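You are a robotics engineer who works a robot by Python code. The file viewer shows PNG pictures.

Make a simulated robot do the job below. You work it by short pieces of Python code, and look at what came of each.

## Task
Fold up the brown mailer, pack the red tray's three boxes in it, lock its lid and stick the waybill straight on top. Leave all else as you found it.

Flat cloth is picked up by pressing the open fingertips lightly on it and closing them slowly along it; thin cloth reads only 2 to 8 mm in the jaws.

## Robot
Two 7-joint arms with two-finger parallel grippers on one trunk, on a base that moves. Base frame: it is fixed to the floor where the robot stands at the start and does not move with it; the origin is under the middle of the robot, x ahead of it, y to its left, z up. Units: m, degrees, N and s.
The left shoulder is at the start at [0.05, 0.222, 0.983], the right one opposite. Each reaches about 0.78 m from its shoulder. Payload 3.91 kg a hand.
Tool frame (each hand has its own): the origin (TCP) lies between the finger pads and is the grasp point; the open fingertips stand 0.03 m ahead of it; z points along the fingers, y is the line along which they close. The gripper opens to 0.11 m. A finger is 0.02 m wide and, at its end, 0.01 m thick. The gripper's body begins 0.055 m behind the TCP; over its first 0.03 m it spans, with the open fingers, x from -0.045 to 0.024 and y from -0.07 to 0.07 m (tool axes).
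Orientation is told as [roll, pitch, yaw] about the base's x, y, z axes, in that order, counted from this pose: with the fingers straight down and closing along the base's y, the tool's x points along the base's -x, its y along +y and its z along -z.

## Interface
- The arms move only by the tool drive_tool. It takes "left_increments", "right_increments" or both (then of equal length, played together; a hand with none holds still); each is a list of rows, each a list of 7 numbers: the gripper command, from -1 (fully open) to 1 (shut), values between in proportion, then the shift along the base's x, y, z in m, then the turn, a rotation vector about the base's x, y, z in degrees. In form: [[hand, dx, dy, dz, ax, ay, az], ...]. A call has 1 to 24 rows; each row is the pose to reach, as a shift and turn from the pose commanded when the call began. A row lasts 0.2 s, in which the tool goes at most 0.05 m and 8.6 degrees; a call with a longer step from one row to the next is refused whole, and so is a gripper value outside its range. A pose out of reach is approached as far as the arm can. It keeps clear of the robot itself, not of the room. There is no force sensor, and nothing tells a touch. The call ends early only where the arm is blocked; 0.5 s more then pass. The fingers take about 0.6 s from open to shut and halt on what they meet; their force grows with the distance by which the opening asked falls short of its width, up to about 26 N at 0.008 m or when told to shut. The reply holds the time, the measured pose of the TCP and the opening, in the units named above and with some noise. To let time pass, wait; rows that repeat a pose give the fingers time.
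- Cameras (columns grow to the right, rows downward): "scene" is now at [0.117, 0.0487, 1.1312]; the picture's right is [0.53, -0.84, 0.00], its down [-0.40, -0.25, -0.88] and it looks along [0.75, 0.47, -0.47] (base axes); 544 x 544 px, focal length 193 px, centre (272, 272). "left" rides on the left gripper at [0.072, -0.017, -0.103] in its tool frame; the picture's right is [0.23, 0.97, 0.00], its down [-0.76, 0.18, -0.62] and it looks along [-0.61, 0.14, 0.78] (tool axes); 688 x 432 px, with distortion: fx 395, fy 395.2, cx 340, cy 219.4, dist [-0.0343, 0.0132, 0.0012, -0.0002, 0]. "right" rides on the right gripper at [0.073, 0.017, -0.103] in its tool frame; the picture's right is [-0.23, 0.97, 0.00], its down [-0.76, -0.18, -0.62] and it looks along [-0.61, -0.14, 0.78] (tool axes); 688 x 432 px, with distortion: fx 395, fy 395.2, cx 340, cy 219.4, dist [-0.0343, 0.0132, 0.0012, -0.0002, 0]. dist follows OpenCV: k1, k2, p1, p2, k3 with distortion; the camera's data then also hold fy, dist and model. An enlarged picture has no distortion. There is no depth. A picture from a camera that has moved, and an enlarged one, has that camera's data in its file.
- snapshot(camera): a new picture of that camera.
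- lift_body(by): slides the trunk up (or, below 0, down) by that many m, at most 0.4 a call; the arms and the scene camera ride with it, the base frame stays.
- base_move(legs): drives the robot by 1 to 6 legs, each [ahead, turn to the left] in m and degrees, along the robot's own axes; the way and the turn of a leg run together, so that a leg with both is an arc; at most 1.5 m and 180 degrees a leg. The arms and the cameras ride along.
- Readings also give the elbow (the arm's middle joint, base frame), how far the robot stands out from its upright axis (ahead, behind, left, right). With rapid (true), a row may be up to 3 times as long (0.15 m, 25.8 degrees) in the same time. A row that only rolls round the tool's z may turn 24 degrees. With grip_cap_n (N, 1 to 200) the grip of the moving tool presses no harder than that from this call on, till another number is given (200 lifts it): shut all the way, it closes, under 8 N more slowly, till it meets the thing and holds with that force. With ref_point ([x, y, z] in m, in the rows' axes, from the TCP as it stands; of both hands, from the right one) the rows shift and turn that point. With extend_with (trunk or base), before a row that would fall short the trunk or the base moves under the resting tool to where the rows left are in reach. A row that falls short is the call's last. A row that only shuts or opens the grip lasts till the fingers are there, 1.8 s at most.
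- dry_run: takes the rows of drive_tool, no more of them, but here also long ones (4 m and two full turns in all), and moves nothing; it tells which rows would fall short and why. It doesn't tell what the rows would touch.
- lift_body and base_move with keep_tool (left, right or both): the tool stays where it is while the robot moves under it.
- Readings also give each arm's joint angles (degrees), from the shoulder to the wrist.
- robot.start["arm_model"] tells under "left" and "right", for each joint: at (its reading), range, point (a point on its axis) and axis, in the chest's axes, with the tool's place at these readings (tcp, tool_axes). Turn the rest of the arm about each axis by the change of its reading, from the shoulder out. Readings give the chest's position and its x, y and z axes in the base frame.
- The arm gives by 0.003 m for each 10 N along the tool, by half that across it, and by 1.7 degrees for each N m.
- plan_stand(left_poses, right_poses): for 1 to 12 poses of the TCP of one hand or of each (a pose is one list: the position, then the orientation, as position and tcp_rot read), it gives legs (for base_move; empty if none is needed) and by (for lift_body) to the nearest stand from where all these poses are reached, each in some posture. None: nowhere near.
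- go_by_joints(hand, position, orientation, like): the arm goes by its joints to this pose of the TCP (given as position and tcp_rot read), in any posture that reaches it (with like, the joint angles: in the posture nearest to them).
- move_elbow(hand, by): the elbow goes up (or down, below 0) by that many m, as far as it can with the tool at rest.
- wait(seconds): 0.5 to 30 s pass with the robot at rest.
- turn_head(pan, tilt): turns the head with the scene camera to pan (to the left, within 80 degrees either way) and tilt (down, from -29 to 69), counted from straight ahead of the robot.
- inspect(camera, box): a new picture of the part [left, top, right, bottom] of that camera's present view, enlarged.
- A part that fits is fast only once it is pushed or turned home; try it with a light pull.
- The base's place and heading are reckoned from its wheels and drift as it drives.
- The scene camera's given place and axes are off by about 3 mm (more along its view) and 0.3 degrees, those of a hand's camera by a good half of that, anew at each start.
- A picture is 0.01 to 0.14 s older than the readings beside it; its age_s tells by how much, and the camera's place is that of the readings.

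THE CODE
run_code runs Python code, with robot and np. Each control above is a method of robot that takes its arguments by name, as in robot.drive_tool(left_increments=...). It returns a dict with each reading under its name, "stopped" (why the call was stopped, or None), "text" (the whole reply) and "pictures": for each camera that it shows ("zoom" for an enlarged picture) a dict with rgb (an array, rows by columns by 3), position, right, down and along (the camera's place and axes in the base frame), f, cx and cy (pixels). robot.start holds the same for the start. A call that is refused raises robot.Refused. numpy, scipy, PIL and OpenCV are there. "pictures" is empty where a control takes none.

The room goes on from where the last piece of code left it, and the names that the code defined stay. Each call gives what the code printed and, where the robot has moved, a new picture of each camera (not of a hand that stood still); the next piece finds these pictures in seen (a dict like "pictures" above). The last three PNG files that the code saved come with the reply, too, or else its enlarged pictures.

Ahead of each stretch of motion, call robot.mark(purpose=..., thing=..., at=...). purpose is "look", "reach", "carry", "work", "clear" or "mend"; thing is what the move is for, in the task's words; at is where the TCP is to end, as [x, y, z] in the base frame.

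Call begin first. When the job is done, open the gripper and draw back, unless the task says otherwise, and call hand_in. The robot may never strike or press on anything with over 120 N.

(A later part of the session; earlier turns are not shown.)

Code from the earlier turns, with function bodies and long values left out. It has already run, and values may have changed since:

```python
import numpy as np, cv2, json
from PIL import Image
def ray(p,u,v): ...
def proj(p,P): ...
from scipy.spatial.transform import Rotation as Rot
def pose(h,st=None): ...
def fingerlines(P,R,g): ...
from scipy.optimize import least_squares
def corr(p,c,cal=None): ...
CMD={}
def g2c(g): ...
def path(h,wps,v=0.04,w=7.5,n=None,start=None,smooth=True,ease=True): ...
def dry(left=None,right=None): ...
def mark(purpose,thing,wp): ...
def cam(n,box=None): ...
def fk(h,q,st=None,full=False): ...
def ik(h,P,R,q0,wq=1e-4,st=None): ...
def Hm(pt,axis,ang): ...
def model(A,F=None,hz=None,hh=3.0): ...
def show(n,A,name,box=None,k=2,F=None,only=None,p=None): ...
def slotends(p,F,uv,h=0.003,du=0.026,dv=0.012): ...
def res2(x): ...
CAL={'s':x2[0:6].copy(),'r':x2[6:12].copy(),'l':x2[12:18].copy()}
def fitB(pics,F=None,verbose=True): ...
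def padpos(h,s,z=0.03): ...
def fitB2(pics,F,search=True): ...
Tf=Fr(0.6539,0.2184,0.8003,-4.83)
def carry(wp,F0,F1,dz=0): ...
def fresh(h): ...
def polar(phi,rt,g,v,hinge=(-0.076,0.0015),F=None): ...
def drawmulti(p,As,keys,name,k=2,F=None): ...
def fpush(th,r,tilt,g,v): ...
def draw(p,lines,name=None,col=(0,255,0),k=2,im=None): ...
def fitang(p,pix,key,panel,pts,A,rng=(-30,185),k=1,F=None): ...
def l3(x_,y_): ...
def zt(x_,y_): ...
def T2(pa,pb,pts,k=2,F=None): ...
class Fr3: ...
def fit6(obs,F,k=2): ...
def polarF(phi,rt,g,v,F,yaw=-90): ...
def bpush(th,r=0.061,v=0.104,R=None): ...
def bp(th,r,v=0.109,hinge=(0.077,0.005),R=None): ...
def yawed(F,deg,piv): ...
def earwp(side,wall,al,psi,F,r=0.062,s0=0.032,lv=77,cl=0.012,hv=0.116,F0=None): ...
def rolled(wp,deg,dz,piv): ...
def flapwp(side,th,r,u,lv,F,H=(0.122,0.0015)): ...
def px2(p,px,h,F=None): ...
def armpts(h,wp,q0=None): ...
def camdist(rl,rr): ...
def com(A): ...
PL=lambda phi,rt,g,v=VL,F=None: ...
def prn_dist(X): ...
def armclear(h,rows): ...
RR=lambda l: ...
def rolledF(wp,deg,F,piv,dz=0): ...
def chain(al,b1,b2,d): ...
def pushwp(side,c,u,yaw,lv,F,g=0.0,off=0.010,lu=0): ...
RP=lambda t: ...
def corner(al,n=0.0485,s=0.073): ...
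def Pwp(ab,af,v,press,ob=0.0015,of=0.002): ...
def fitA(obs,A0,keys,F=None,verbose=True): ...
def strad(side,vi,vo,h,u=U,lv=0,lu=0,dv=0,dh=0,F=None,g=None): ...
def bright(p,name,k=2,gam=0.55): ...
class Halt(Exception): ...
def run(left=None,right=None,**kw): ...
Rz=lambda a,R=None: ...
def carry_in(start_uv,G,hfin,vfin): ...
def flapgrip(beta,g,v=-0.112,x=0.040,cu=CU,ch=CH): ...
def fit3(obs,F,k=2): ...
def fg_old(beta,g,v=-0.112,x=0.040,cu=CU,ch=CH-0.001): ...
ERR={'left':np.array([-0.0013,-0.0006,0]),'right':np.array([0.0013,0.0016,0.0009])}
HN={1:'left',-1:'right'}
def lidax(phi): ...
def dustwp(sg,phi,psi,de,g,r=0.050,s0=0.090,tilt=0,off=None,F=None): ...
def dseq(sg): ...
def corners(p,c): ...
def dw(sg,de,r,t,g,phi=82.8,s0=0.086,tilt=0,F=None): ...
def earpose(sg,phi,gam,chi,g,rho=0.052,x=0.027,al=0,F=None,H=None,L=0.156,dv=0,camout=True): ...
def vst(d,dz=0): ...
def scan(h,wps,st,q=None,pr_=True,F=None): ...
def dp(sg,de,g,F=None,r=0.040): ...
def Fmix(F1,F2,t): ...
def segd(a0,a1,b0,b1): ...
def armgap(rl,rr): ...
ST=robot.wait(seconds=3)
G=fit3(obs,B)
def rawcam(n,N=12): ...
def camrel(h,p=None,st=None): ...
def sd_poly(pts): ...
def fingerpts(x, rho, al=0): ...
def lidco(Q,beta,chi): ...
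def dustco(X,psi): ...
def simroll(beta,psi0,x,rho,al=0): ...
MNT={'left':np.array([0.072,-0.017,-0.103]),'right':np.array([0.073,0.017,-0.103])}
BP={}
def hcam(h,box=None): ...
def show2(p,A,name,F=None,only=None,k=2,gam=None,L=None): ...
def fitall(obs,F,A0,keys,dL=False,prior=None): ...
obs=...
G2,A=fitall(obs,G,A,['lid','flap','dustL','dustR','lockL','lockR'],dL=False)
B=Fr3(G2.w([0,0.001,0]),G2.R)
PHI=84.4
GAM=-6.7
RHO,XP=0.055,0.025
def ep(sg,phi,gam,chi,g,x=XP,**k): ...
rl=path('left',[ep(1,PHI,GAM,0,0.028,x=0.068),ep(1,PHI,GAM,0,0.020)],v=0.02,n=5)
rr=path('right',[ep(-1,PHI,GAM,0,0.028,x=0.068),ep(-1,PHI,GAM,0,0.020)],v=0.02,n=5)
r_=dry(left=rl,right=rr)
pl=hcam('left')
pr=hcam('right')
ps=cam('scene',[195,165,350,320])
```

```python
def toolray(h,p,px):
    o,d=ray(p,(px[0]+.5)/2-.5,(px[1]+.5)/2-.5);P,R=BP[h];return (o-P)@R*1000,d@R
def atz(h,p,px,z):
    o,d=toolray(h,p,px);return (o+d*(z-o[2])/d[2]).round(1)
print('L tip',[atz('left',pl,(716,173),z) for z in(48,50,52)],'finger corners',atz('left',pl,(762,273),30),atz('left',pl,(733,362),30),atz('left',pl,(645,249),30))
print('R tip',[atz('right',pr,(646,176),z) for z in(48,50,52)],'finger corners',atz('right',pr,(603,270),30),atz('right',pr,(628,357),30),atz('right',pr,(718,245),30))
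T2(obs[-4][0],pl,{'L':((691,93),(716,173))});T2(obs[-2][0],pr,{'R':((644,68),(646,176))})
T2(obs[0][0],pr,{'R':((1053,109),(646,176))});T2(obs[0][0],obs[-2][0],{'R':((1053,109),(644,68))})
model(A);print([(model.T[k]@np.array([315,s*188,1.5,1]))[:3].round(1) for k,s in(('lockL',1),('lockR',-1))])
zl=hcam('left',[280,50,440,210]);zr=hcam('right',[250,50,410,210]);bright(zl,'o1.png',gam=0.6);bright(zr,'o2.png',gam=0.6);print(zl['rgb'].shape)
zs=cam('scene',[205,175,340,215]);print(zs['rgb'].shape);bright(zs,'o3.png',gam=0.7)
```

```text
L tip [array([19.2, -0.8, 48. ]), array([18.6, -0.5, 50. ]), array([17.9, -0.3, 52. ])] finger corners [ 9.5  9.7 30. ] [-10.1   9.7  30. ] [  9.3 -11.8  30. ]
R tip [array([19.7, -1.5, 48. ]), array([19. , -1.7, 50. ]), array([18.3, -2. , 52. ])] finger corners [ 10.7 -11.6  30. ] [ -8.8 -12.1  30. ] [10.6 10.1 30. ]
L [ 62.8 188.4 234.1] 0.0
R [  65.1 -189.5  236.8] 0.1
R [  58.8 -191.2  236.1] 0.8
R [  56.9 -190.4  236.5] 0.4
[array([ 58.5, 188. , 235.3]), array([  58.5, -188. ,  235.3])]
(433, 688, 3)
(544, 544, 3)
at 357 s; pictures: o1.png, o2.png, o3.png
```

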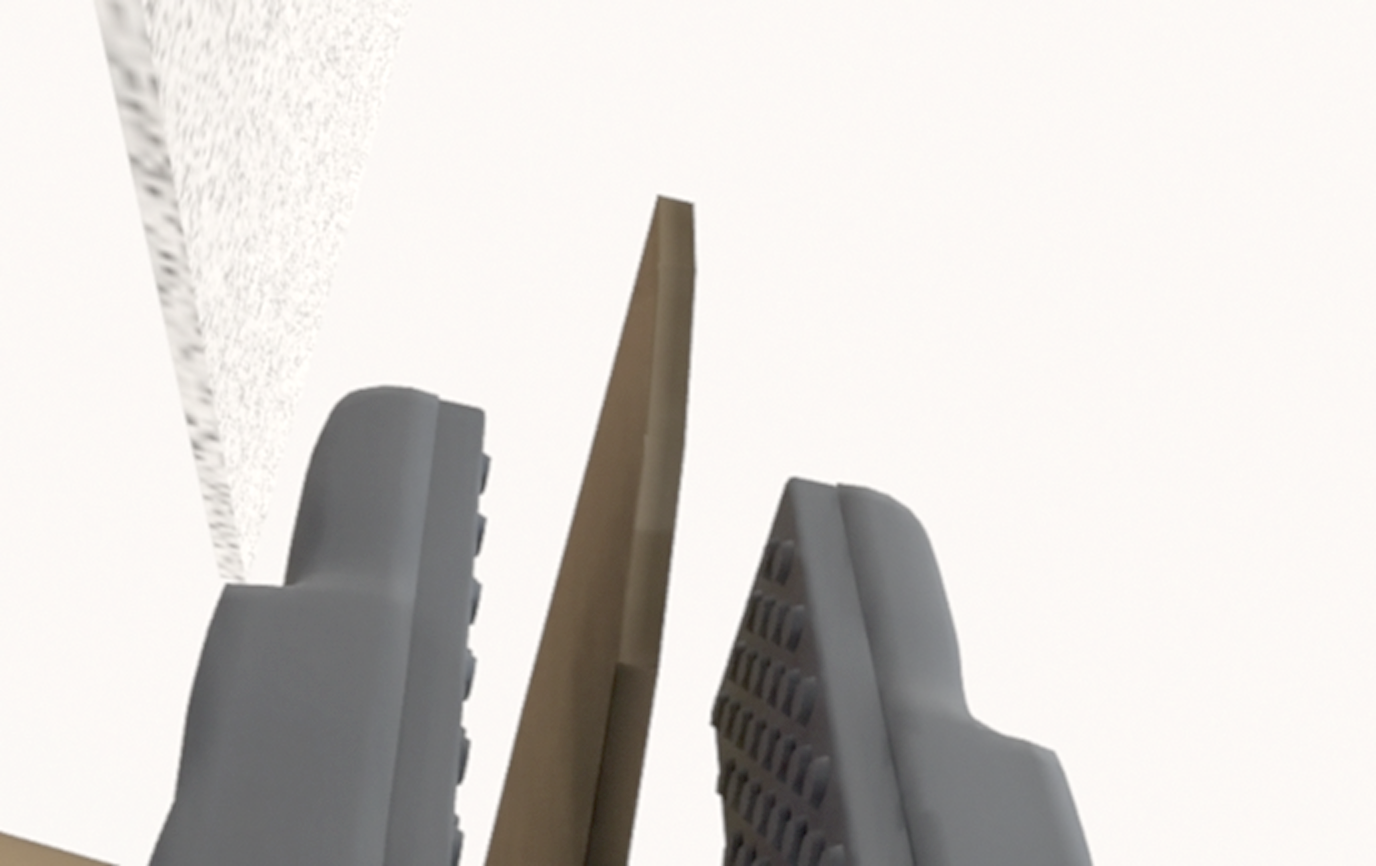

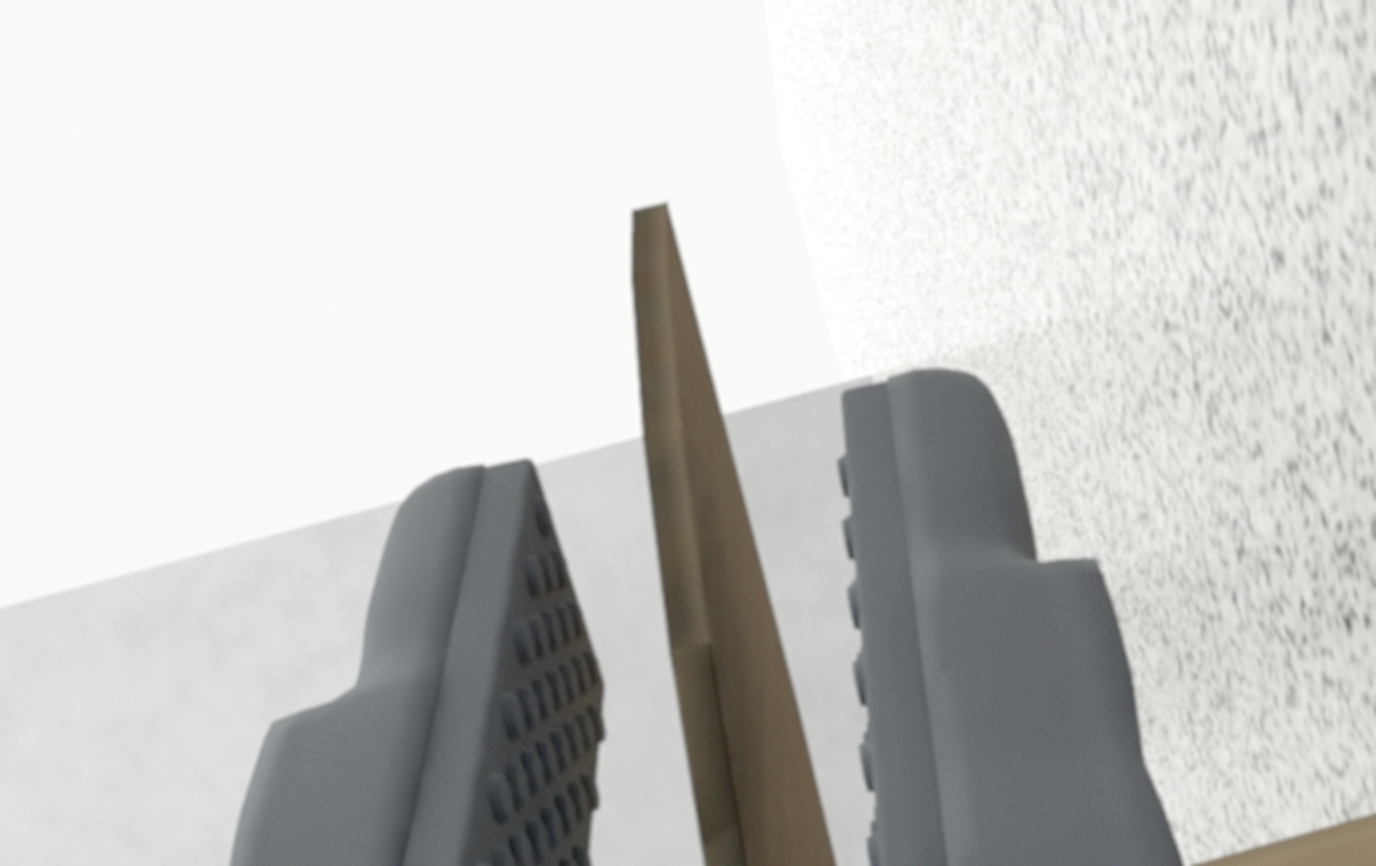

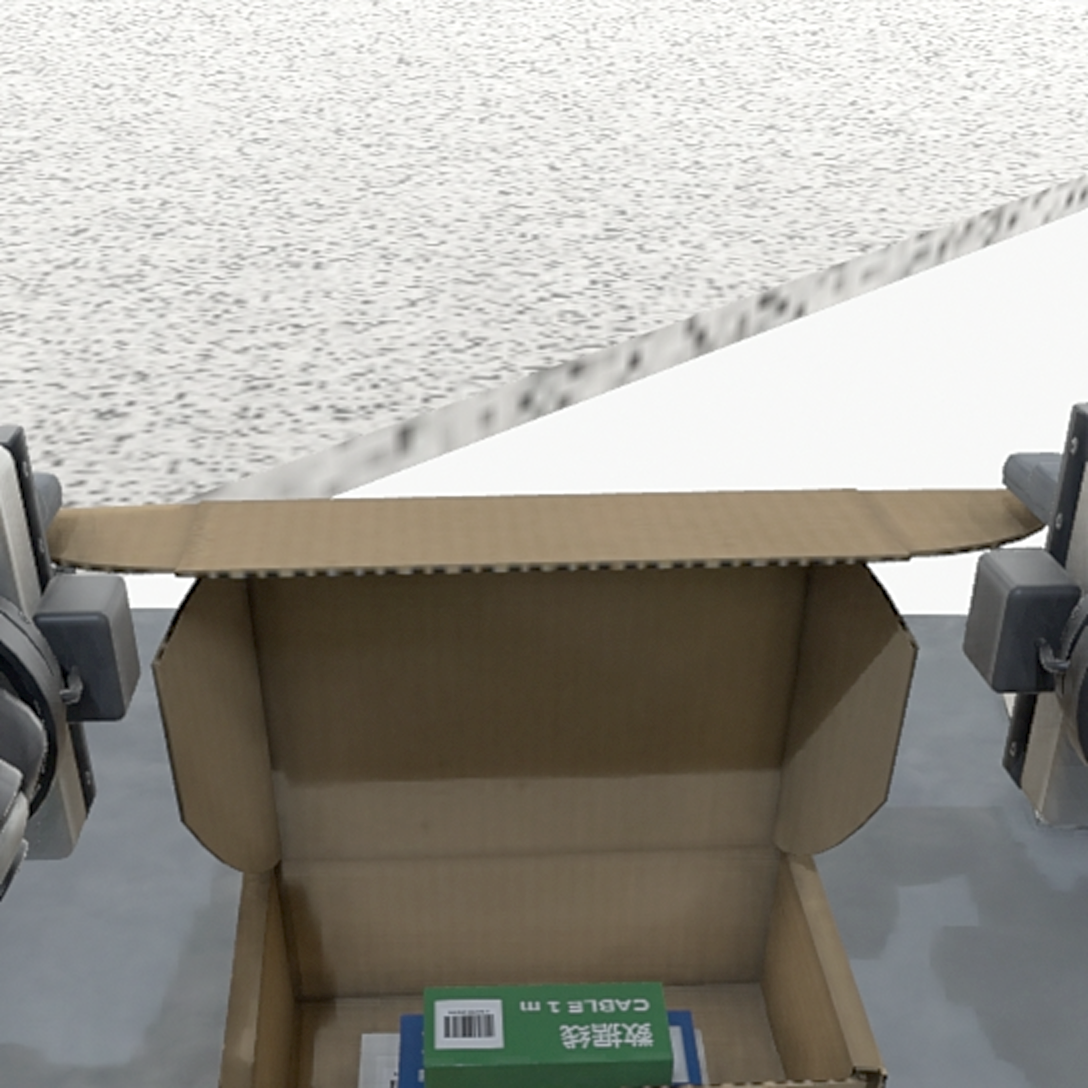

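```python
B=Fr3(B.w([0.001,-0.0004,0]),B.R)
HL=np.array([0.0787,0,0.0807])
RH={1:0.0540,-1:0.0547};XH={1:0.0245,-1:0.0255}
ERR['left']=np.array([-0.0003,-0.0005,0.0004]);ERR['right']=np.array([0.0013,0.0005,-0.0003])
def ep(sg,phi,gam,chi,g=0.0,F=None,dv=0.0003,dx=0,**k): return earpose(sg,phi,gam,chi,g,rho=RH[sg],x=XH[sg]+dx,F=F,dv=dv,**k)
for sg in(1,-1): print(((ep(sg,PHI,GAM,0)[0]-CMD[HN[sg]][0])@B.R*1000).round(1))
def boxd(X,lo,hi): return np.linalg.norm(np.maximum(np.maximum(np.array(lo)-X,X-np.array(hi)),0),axis=-1)
HP=np.array([(x_,y_,z_) for x_ in(-0.024,0.024) for y_ in np.linspace(-0.062,0.062,7) for z_ in(-0.055,-0.09,-0.12)]+[(-0.045,y_,z_) for y_ in(-0.015,0.015) for z_ in(-0.06,-0.09)])
def clear(h,wp,F=None):
    F=F or B;P,R,_=wp;c=P+R@np.array([0.082,MNT[h][1]*1.05,-0.110]);Hp=P+HP@R.T;w=P-R[:,2]*0.19
    fb=lambda X:boxd(F.l(X),(-0.081,-0.125,0),(0.081,0.125,0.082));ft=lambda X:boxd(Tf.l(X),(-0.177,-1,-0.03),(0.4,1,0))
    return [round(float(a)*1000) for a in(fb(c)-0.03,ft(c)-0.03,min(fb(x_) for x_ in Hp),min(ft(x_) for x_ in Hp),ft(w)-0.05)]
ROLL=[(84.3,-5.5,4),(84,-3,11),(83.5,-0.5,18),(83,2,25),(82,4,32.5),(81,5,40),(80,5,48),(79,4.5,56),(78,3.5,64),(77,2,72),(76,1,79),(75,0.5,85),(74.5,0.5,89)]
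Bt=Fr3(Tf.w([-0.064,0.018,0]),Tf.R)
CLOSE=[(72,1.5,0.05),(68,3,0.2),(64,4.5,0.4),(60,6,0.6),(56,7.5,0.8),(52,9,0.95),(48,10.5,1),(45,11.5,1),(42.5,11.5,1),(40,8,1),(37.5,2.5,1),(35,-3.5,1),(33,-8,1)]
for p_,g_,c_ in ROLL[5:]: print(p_,g_,c_,clear('left',ep(1,p_,g_,c_)),clear('right',ep(-1,p_,g_,c_)))
for p_,g_,t in CLOSE:
    Fm=Fmix(B,Bt,t);print(p_,g_,clear('left',ep(1,p_,g_,89,F=Fm),Fm),clear('right',ep(-1,p_,g_,89,F=Fm),Fm))
rl=[ep(1,*a) for a in ROLL];rr=[ep(-1,*a) for a in ROLL]
dry(left=rl+[ep(1,p_,g_,89,F=Fmix(B,Bt,t)) for p_,g_,t in CLOSE]+[ep(1,20,-8,89,F=Bt),ep(1,18,6,89,F=Bt)],right=rr+[ep(-1,p_,g_,89,F=Fmix(B,Bt,t)) for p_,g_,t in CLOSE]+[ep(-1,20,-8,89,F=Bt),ep(-1,18,6,89,F=Bt)]);
pz=cam('scene');print([px2(ps,a,0,Tf).round(1) for a in((100,891),(550,893),(1000,896))])
```

```text
[ 0.3 -0.4  2.2]
[ 0.1 -0.3  1.6]
81 5 40 [65, 89, 44, 122, 142] [66, 89, 45, 122, 135]
80 5 48 [48, 77, 40, 120, 137] [49, 77, 41, 120, 130]
79 4.5 56 [31, 68, 42, 121, 135] [33, 68, 42, 121, 128]
78 3.5 64 [18, 63, 46, 125, 136] [19, 63, 47, 125, 129]
77 2 72 [10, 62, 53, 133, 140] [13, 62, 53, 133, 134]
76 1 79 [11, 62, 59, 141, 143] [14, 62, 59, 140, 137]
75 0.5 85 [15, 63, 65, 147, 145] [17, 63, 65, 146, 139]
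74.5 0.5 89 [16, 63, 69, 150, 145] [19, 63, 69, 150, 139]
72 1.5 [19, 59, 65, 146, 142] [22, 58, 65, 146, 136]
68 3 [26, 52, 58, 138, 139] [28, 51, 59, 138, 133]
64 4.5 [32, 46, 52, 131, 135] [34, 44, 53, 130, 130]
60 6 [37, 41, 47, 123, 132] [40, 39, 48, 123, 129]
56 7.5 [43, 36, 43, 115, 129] [45, 35, 45, 115, 129]
52 9 [47, 32, 41, 108, 127] [50, 33, 43, 108, 128]
48 10.5 [51, 29, 41, 99, 124] [54, 31, 43, 99, 126]
45 11.5 [54, 28, 43, 92, 122] [57, 30, 45, 92, 124]
42.5 11.5 [59, 30, 47, 88, 124] [61, 32, 49, 88, 126]
40 8 [73, 45, 57, 91, 137] [76, 47, 60, 91, 139]
37.5 2.5 [92, 66, 70, 99, 156] [95, 68, 73, 100, 158]
35 -3.5 [110, 87, 83, 110, 175] [113, 89, 86, 111, 177]
33 -8 [123, 102, 93, 118, 188] [125, 104, 95, 119, 191]
every row is in reach
[array([-178.9,  201.5,    0. ]), array([-177.9,    5.7,    0. ]), array([-177.5, -190.7,    0. ])]
at 357 s; pictures: scene
```

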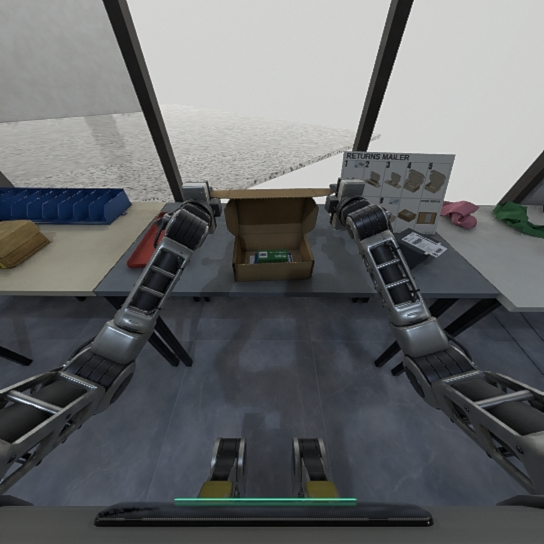

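```python
HL=np.array([0.0787,0,0.0805]);ERR['left'][2]=0.0011
rl=[ep(1,PHI,GAM,0,0.008)]+[ep(1,PHI,GAM,0)]*2;rr=[ep(-1,PHI,GAM,0,0.008)]+[ep(-1,PHI,GAM,0)]*2
mark('reach','lock ears of the mailer',rr[-1])
run(left=rl,right=rr)
assert 0.0005<ST['right_finger_gap']<0.005 and 0.0005<ST['left_finger_gap']<0.005
pl0=hcam('left');pr0=hcam('right');BP0=dict(BP)
rl=[ep(1,*a) for a in ROLL[:8]];rr=[ep(-1,*a) for a in ROLL[:8]]
mark('work','lock ears of the mailer',rr[-1])
run(left=rl,right=rr)
pl=hcam('left');pr=hcam('right');ps=cam('scene',[195,165,350,320])
for h in BP: print(h,((BP[h][0]-CMD[h][0])@B.R*1000).round(1))
A.update(lid=13,flap=83.5,lockL=56,lockR=56,dustL=73,dustR=73)
show2(ps,A,'o1.png',gam=0.7);show2(pl,A,'o2.png',gam=0.6,only=['lockL','flap','lid','outL','dustL']);show2(pr,A,'o3.png',gam=0.6,only=['lockR','flap','lid','outR','dustR'])
```

```text
left tip(box mm) [ 39.4 170.9 238.1] err(box mm) [-0.  -0.5  0.6] rot err [-0.4  0.  -0.7] gap 0.0023 q [34.0, 14.0, -25.6, 102.3, -16.4, -55.1, -52.2]
right tip(box mm) [  38.3 -172.5  238.5] err(box mm) [ 1.5  0.2 -0.3] rot err [ 0.   0.3 -0.3] gap 0.0023 q [35.0, 13.8, -19.8, 97.5, -3.5, -46.8, -64.9]
left tip(box mm) [ 27.5 148.3 187.4] err(box mm) [-0.7  0.5  1. ] rot err [-0.7 -0.9 -0.4] gap 0.0023 q [17.6, -7.7, -10.0, 95.3, -41.9, -22.8, 0.5]
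right tip(box mm) [  25.2 -148.6  187. ] err(box mm) [-0.6 -0.1  0.5] rot err [ 0.2  0.4 -0.3] gap 0.0023 q [20.4, -8.2, -2.6, 92.9, -3.5, -19.5, -37.3]
left [-1.2  0.3  1. ]
right [-0.6  0.6  0.7]
at 361 s; pictures: scene, right, left, o1.png, o2.png, o3.png
```

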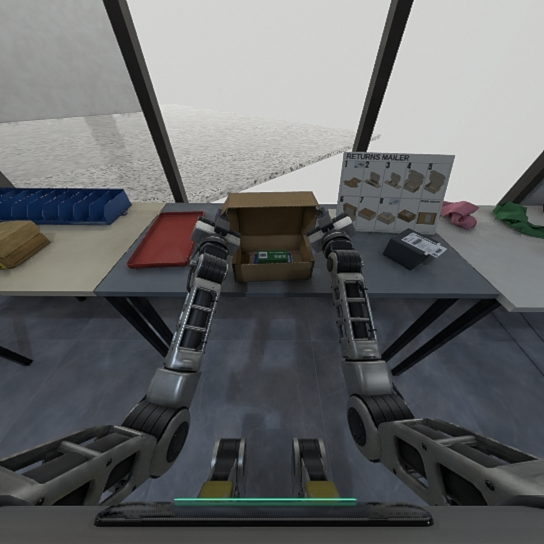

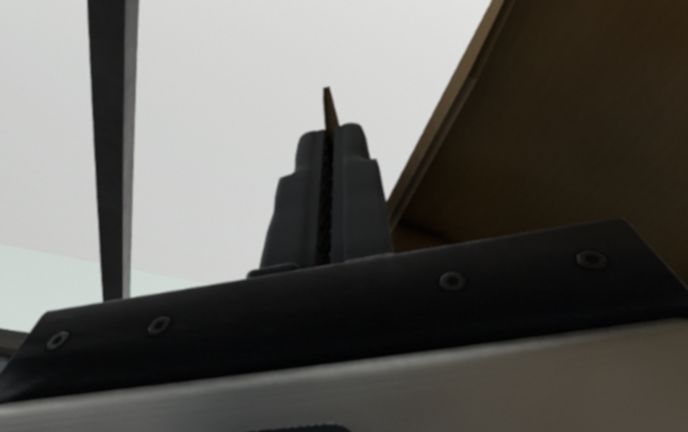

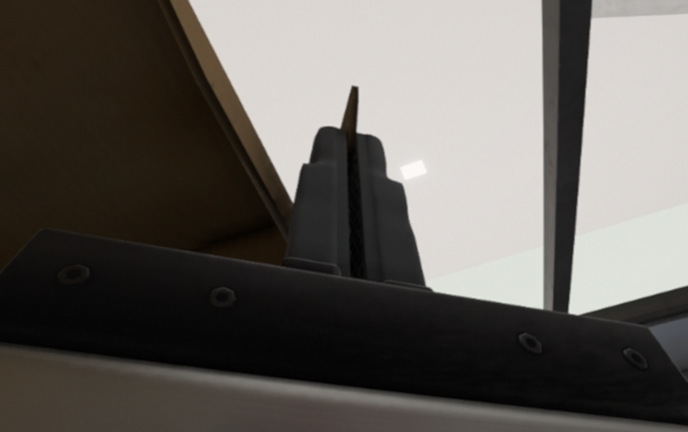

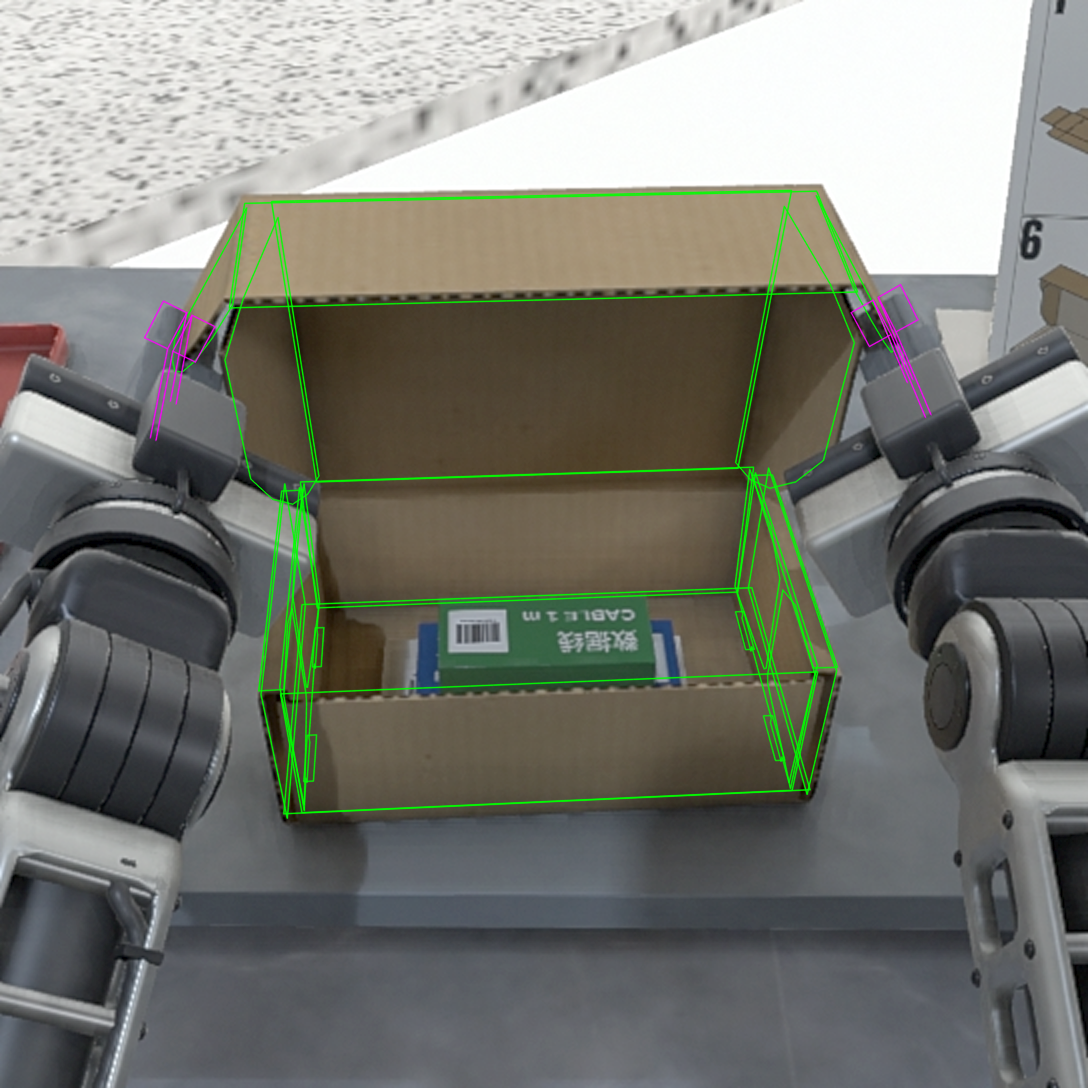

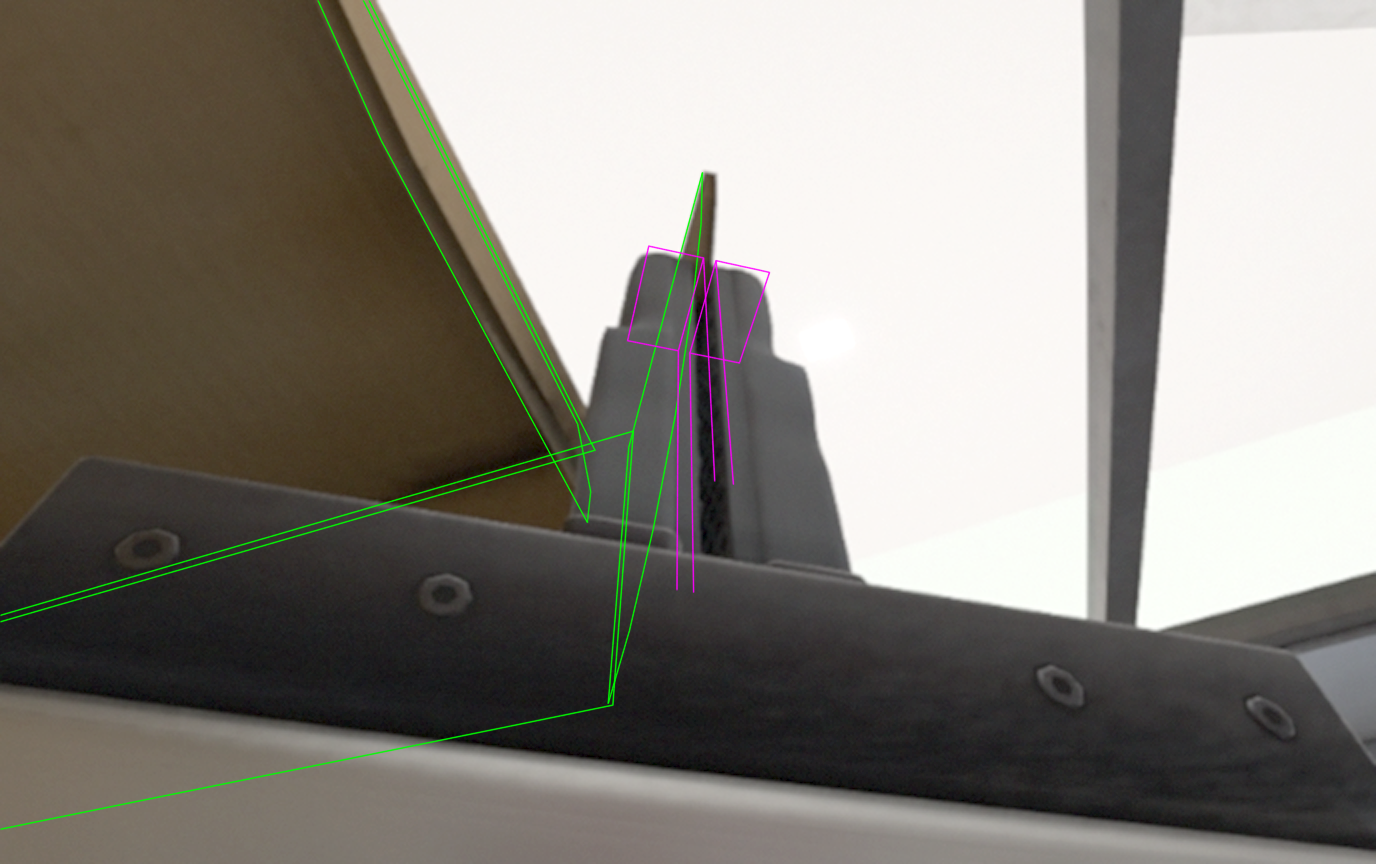

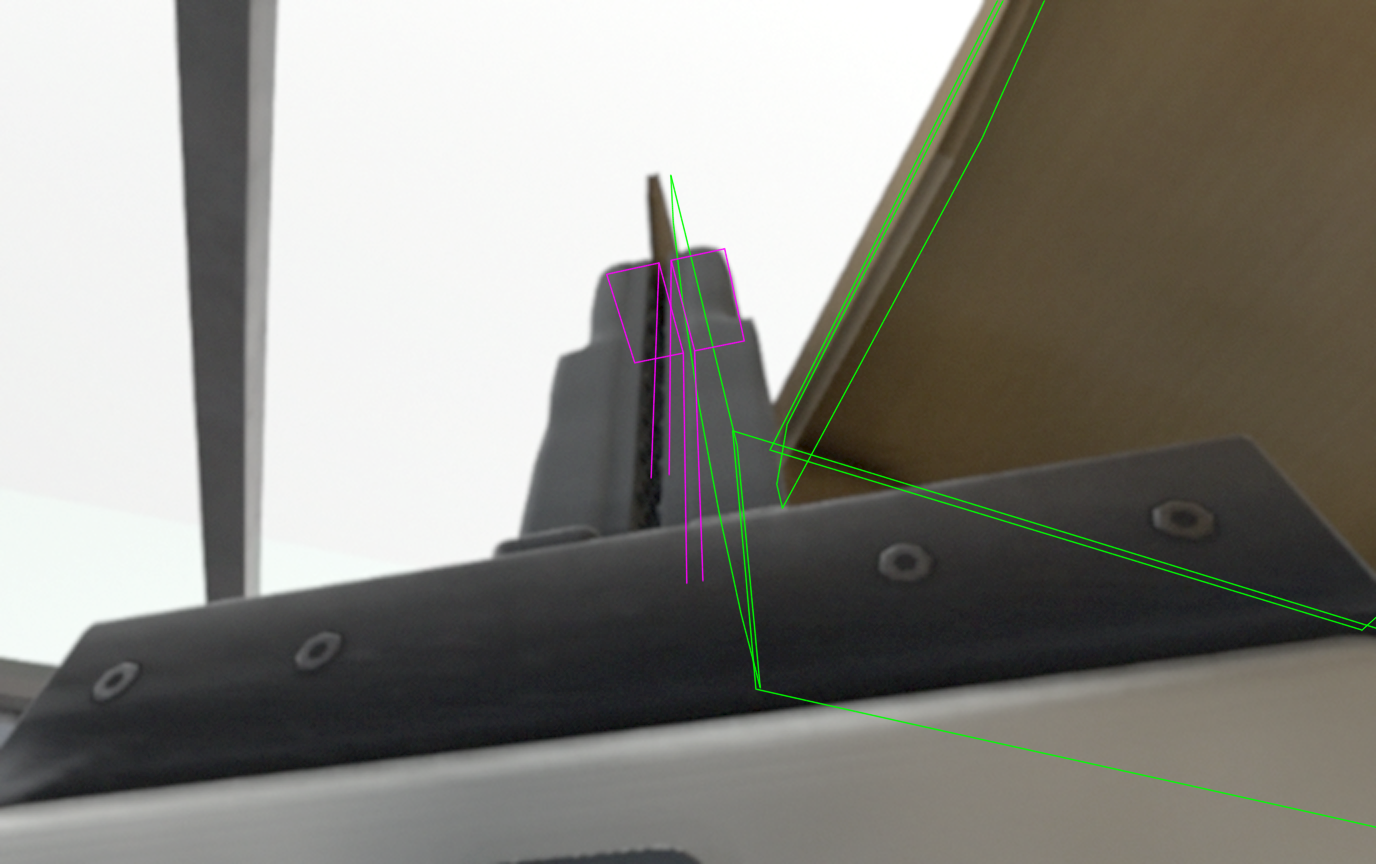

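```python
B0c=B
ERR['left']=np.array([-0.001,0.0002,0.001]);ERR['right']=np.array([0.0,0.0005,0.0005])
def seq(sg): return [ep(sg,*a) for a in ROLL[8:]]+[ep(sg,p_,g_,89,F=Fmix(B0c,Bt,t)) for p_,g_,t in CLOSE[:6]]
rl,rr=seq(1),seq(-1)
mark('work','lid of the mailer',rr[-1])
B=Fmix(B0c,Bt,0.95)
run(left=rl,right=rr)
pl=hcam('left');pr=hcam('right');ps=cam('scene',[200,175,340,315])
for h in BP: print(h,((BP[h][0]-CMD[h][0])@B.R*1000).round(1))
A.update(lid=40,flap=61,lockL=89,lockR=89,dustL=92,dustR=92)
show2(ps,A,'o1.png',gam=0.7,only=['base','front','outL','outR','flap']);show2(pl,A,'o2.png',gam=0.6,only=['lockL','flap','lid','outL','dustL']);show2(pr,A,'o3.png',gam=0.6,only=['lockR','flap','lid','outR','dustR'])
```

```text
left tip(box mm) [-32.9 119.3 146.1] err(box mm) [-0.7  1.   0.4] rot err [-0.4 -0.9  0.5] gap 0.0023 q [4.7, -2.3, -17.8, 101.0, -73.7, -18.9, 68.2]
right tip(box mm) [ -33.6 -119.6  144.7] err(box mm) [ 0.4 -0.9 -0.2] rot err [0.4 0.  0. ] gap 0.0023 q [4.4, -3.0, -17.2, 101.4, -69.1, -18.1, 63.1]
left [-1.8  0.9  0.7]
right [-0.  -0.6  0.2]
at 365 s; pictures: scene, right, left, o1.png, o2.png, o3.png
```

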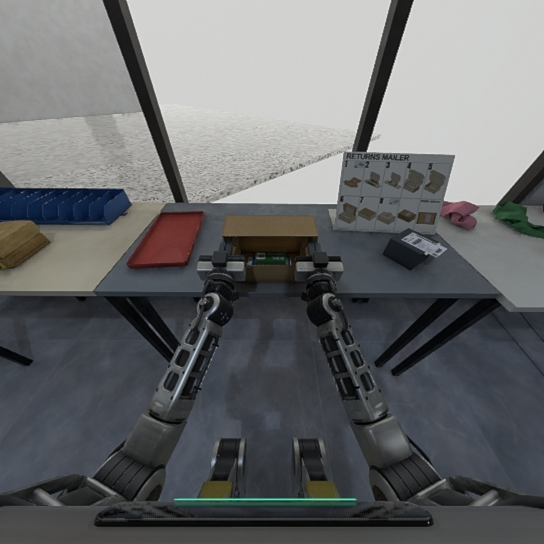

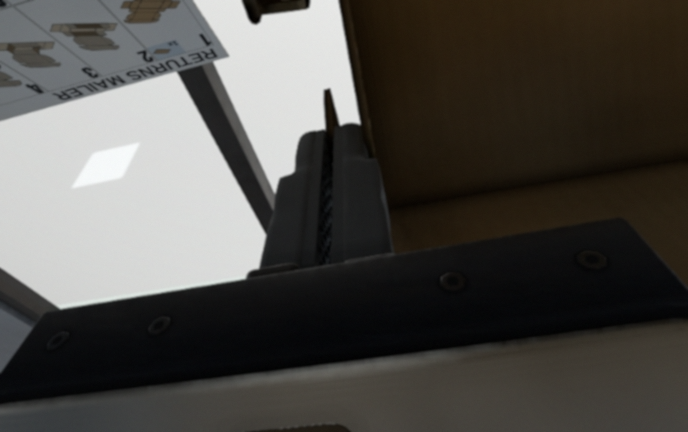

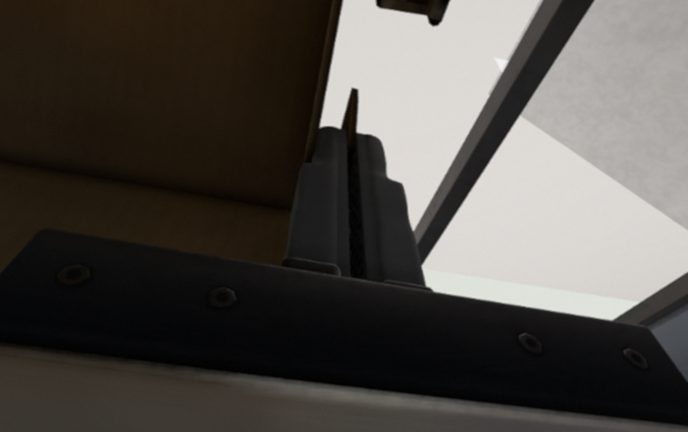

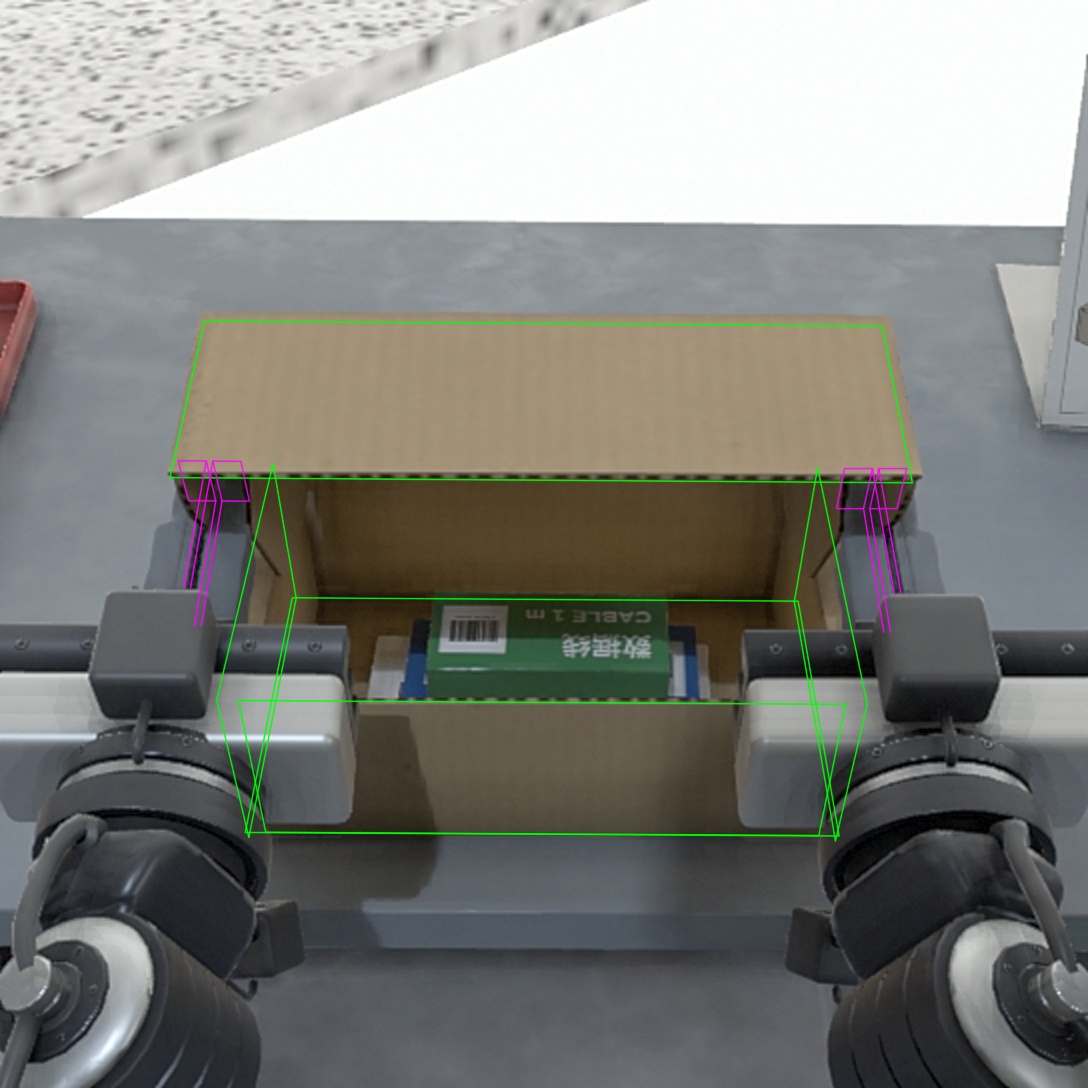

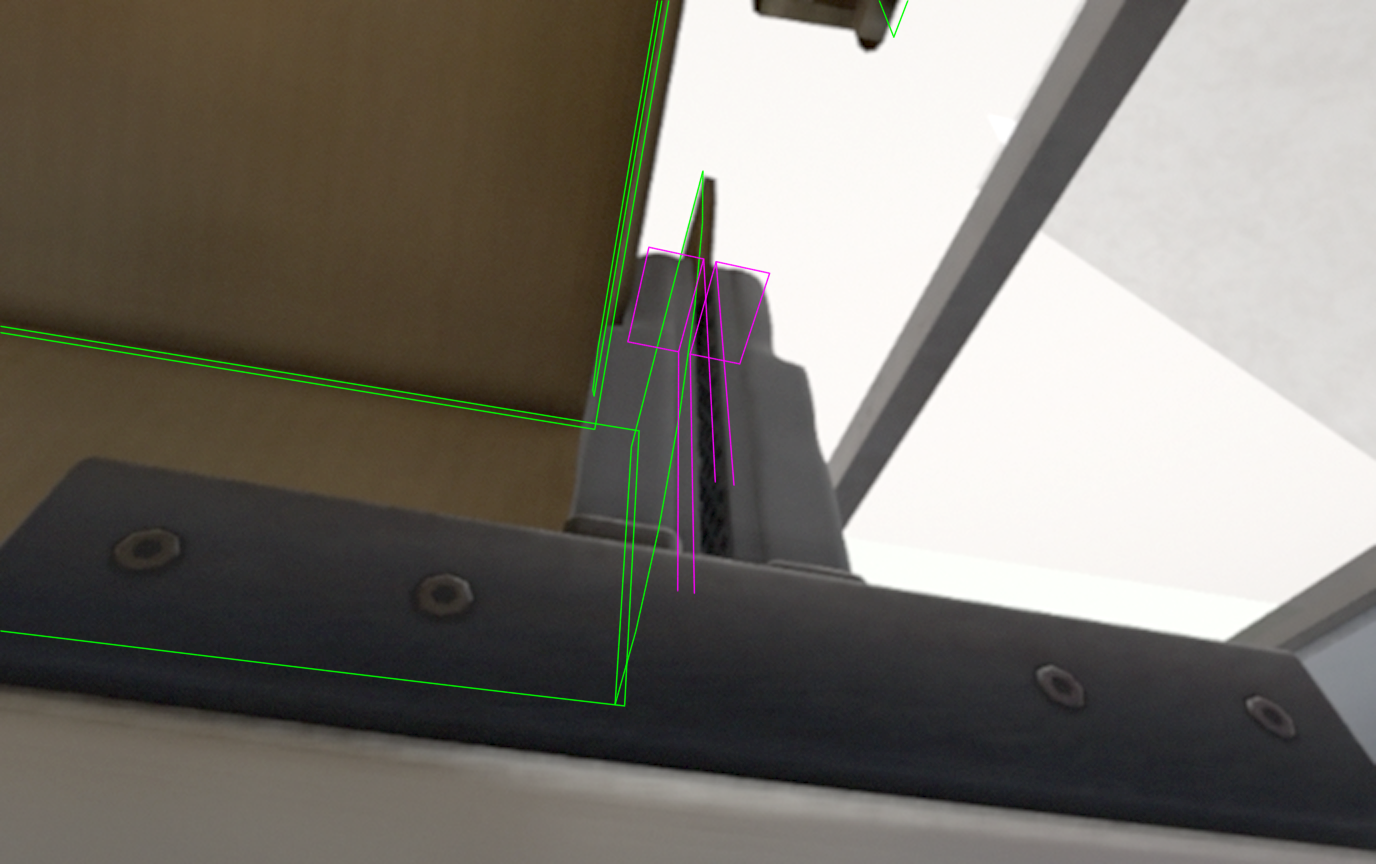

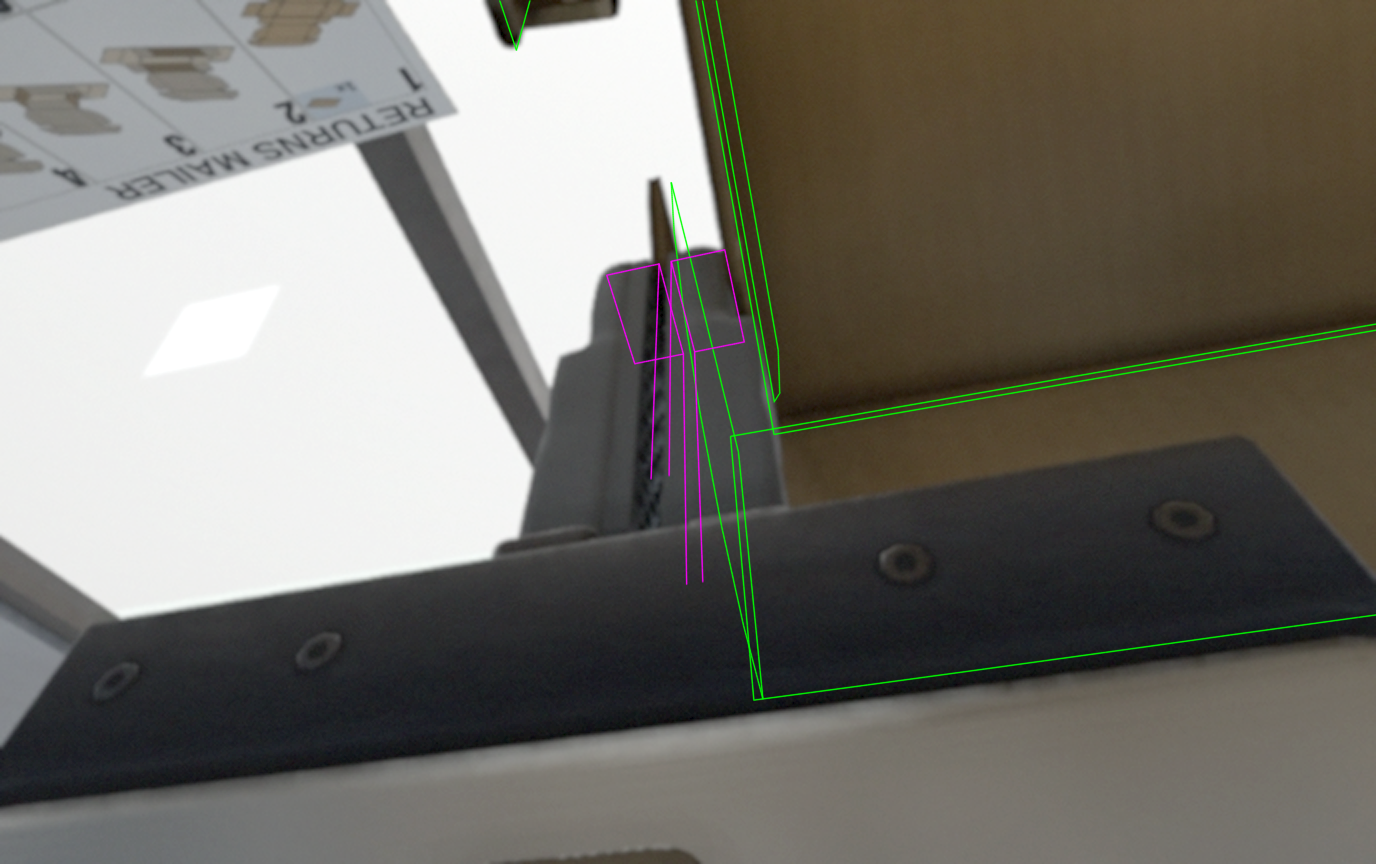

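```python
B=Bt
def seq(sg): return [ep(sg,p_,g_,c_) for (p_,g_,t),c_ in zip(CLOSE[6:],(89.5,90,90,90,90,90,90))]
rl,rr=seq(1),seq(-1)
mark('work','lid of the mailer',rr[-1])
run(left=rl[:3],right=rr[:3])
pl=hcam('left');pr=hcam('right');ps=cam('scene',[215,195,325,305])
for h in BP: print(h,((BP[h][0]-CMD[h][0])@B.R*1000).round(1))
A.update(lid=49.5,flap=54,lockL=90,lockR=90,dustL=91,dustR=91)
bright(ps,'o1.png',gam=0.7);show2(pl,A,'o2.png',gam=0.5,only=['outL','front']);show2(pr,A,'o3.png',gam=0.5,only=['outR','front'])
```

```text
left tip(box mm) [-51.8 117.5 128.8] err(box mm) [-3.2  0.3  1.5] rot err [-0.2 -0.5  0.3] gap 0.0023 q [1.7, 0.7, -20.3, 100.0, -92.8, -20.3, 90.0]
right tip(box mm) [ -51.  -118.6  128.1] err(box mm) [-0.6 -0.8  1.5] rot err [0.2 0.2 0. ] gap 0.0023 q [2.2, 2.1, -22.0, 100.3, -88.6, -22.2, 87.1]
left [-3.3  0.9  1.5]
right [-0.6 -1.1  1. ]
at 367 s; pictures: scene, right, left, o1.png, o2.png, o3.png
```

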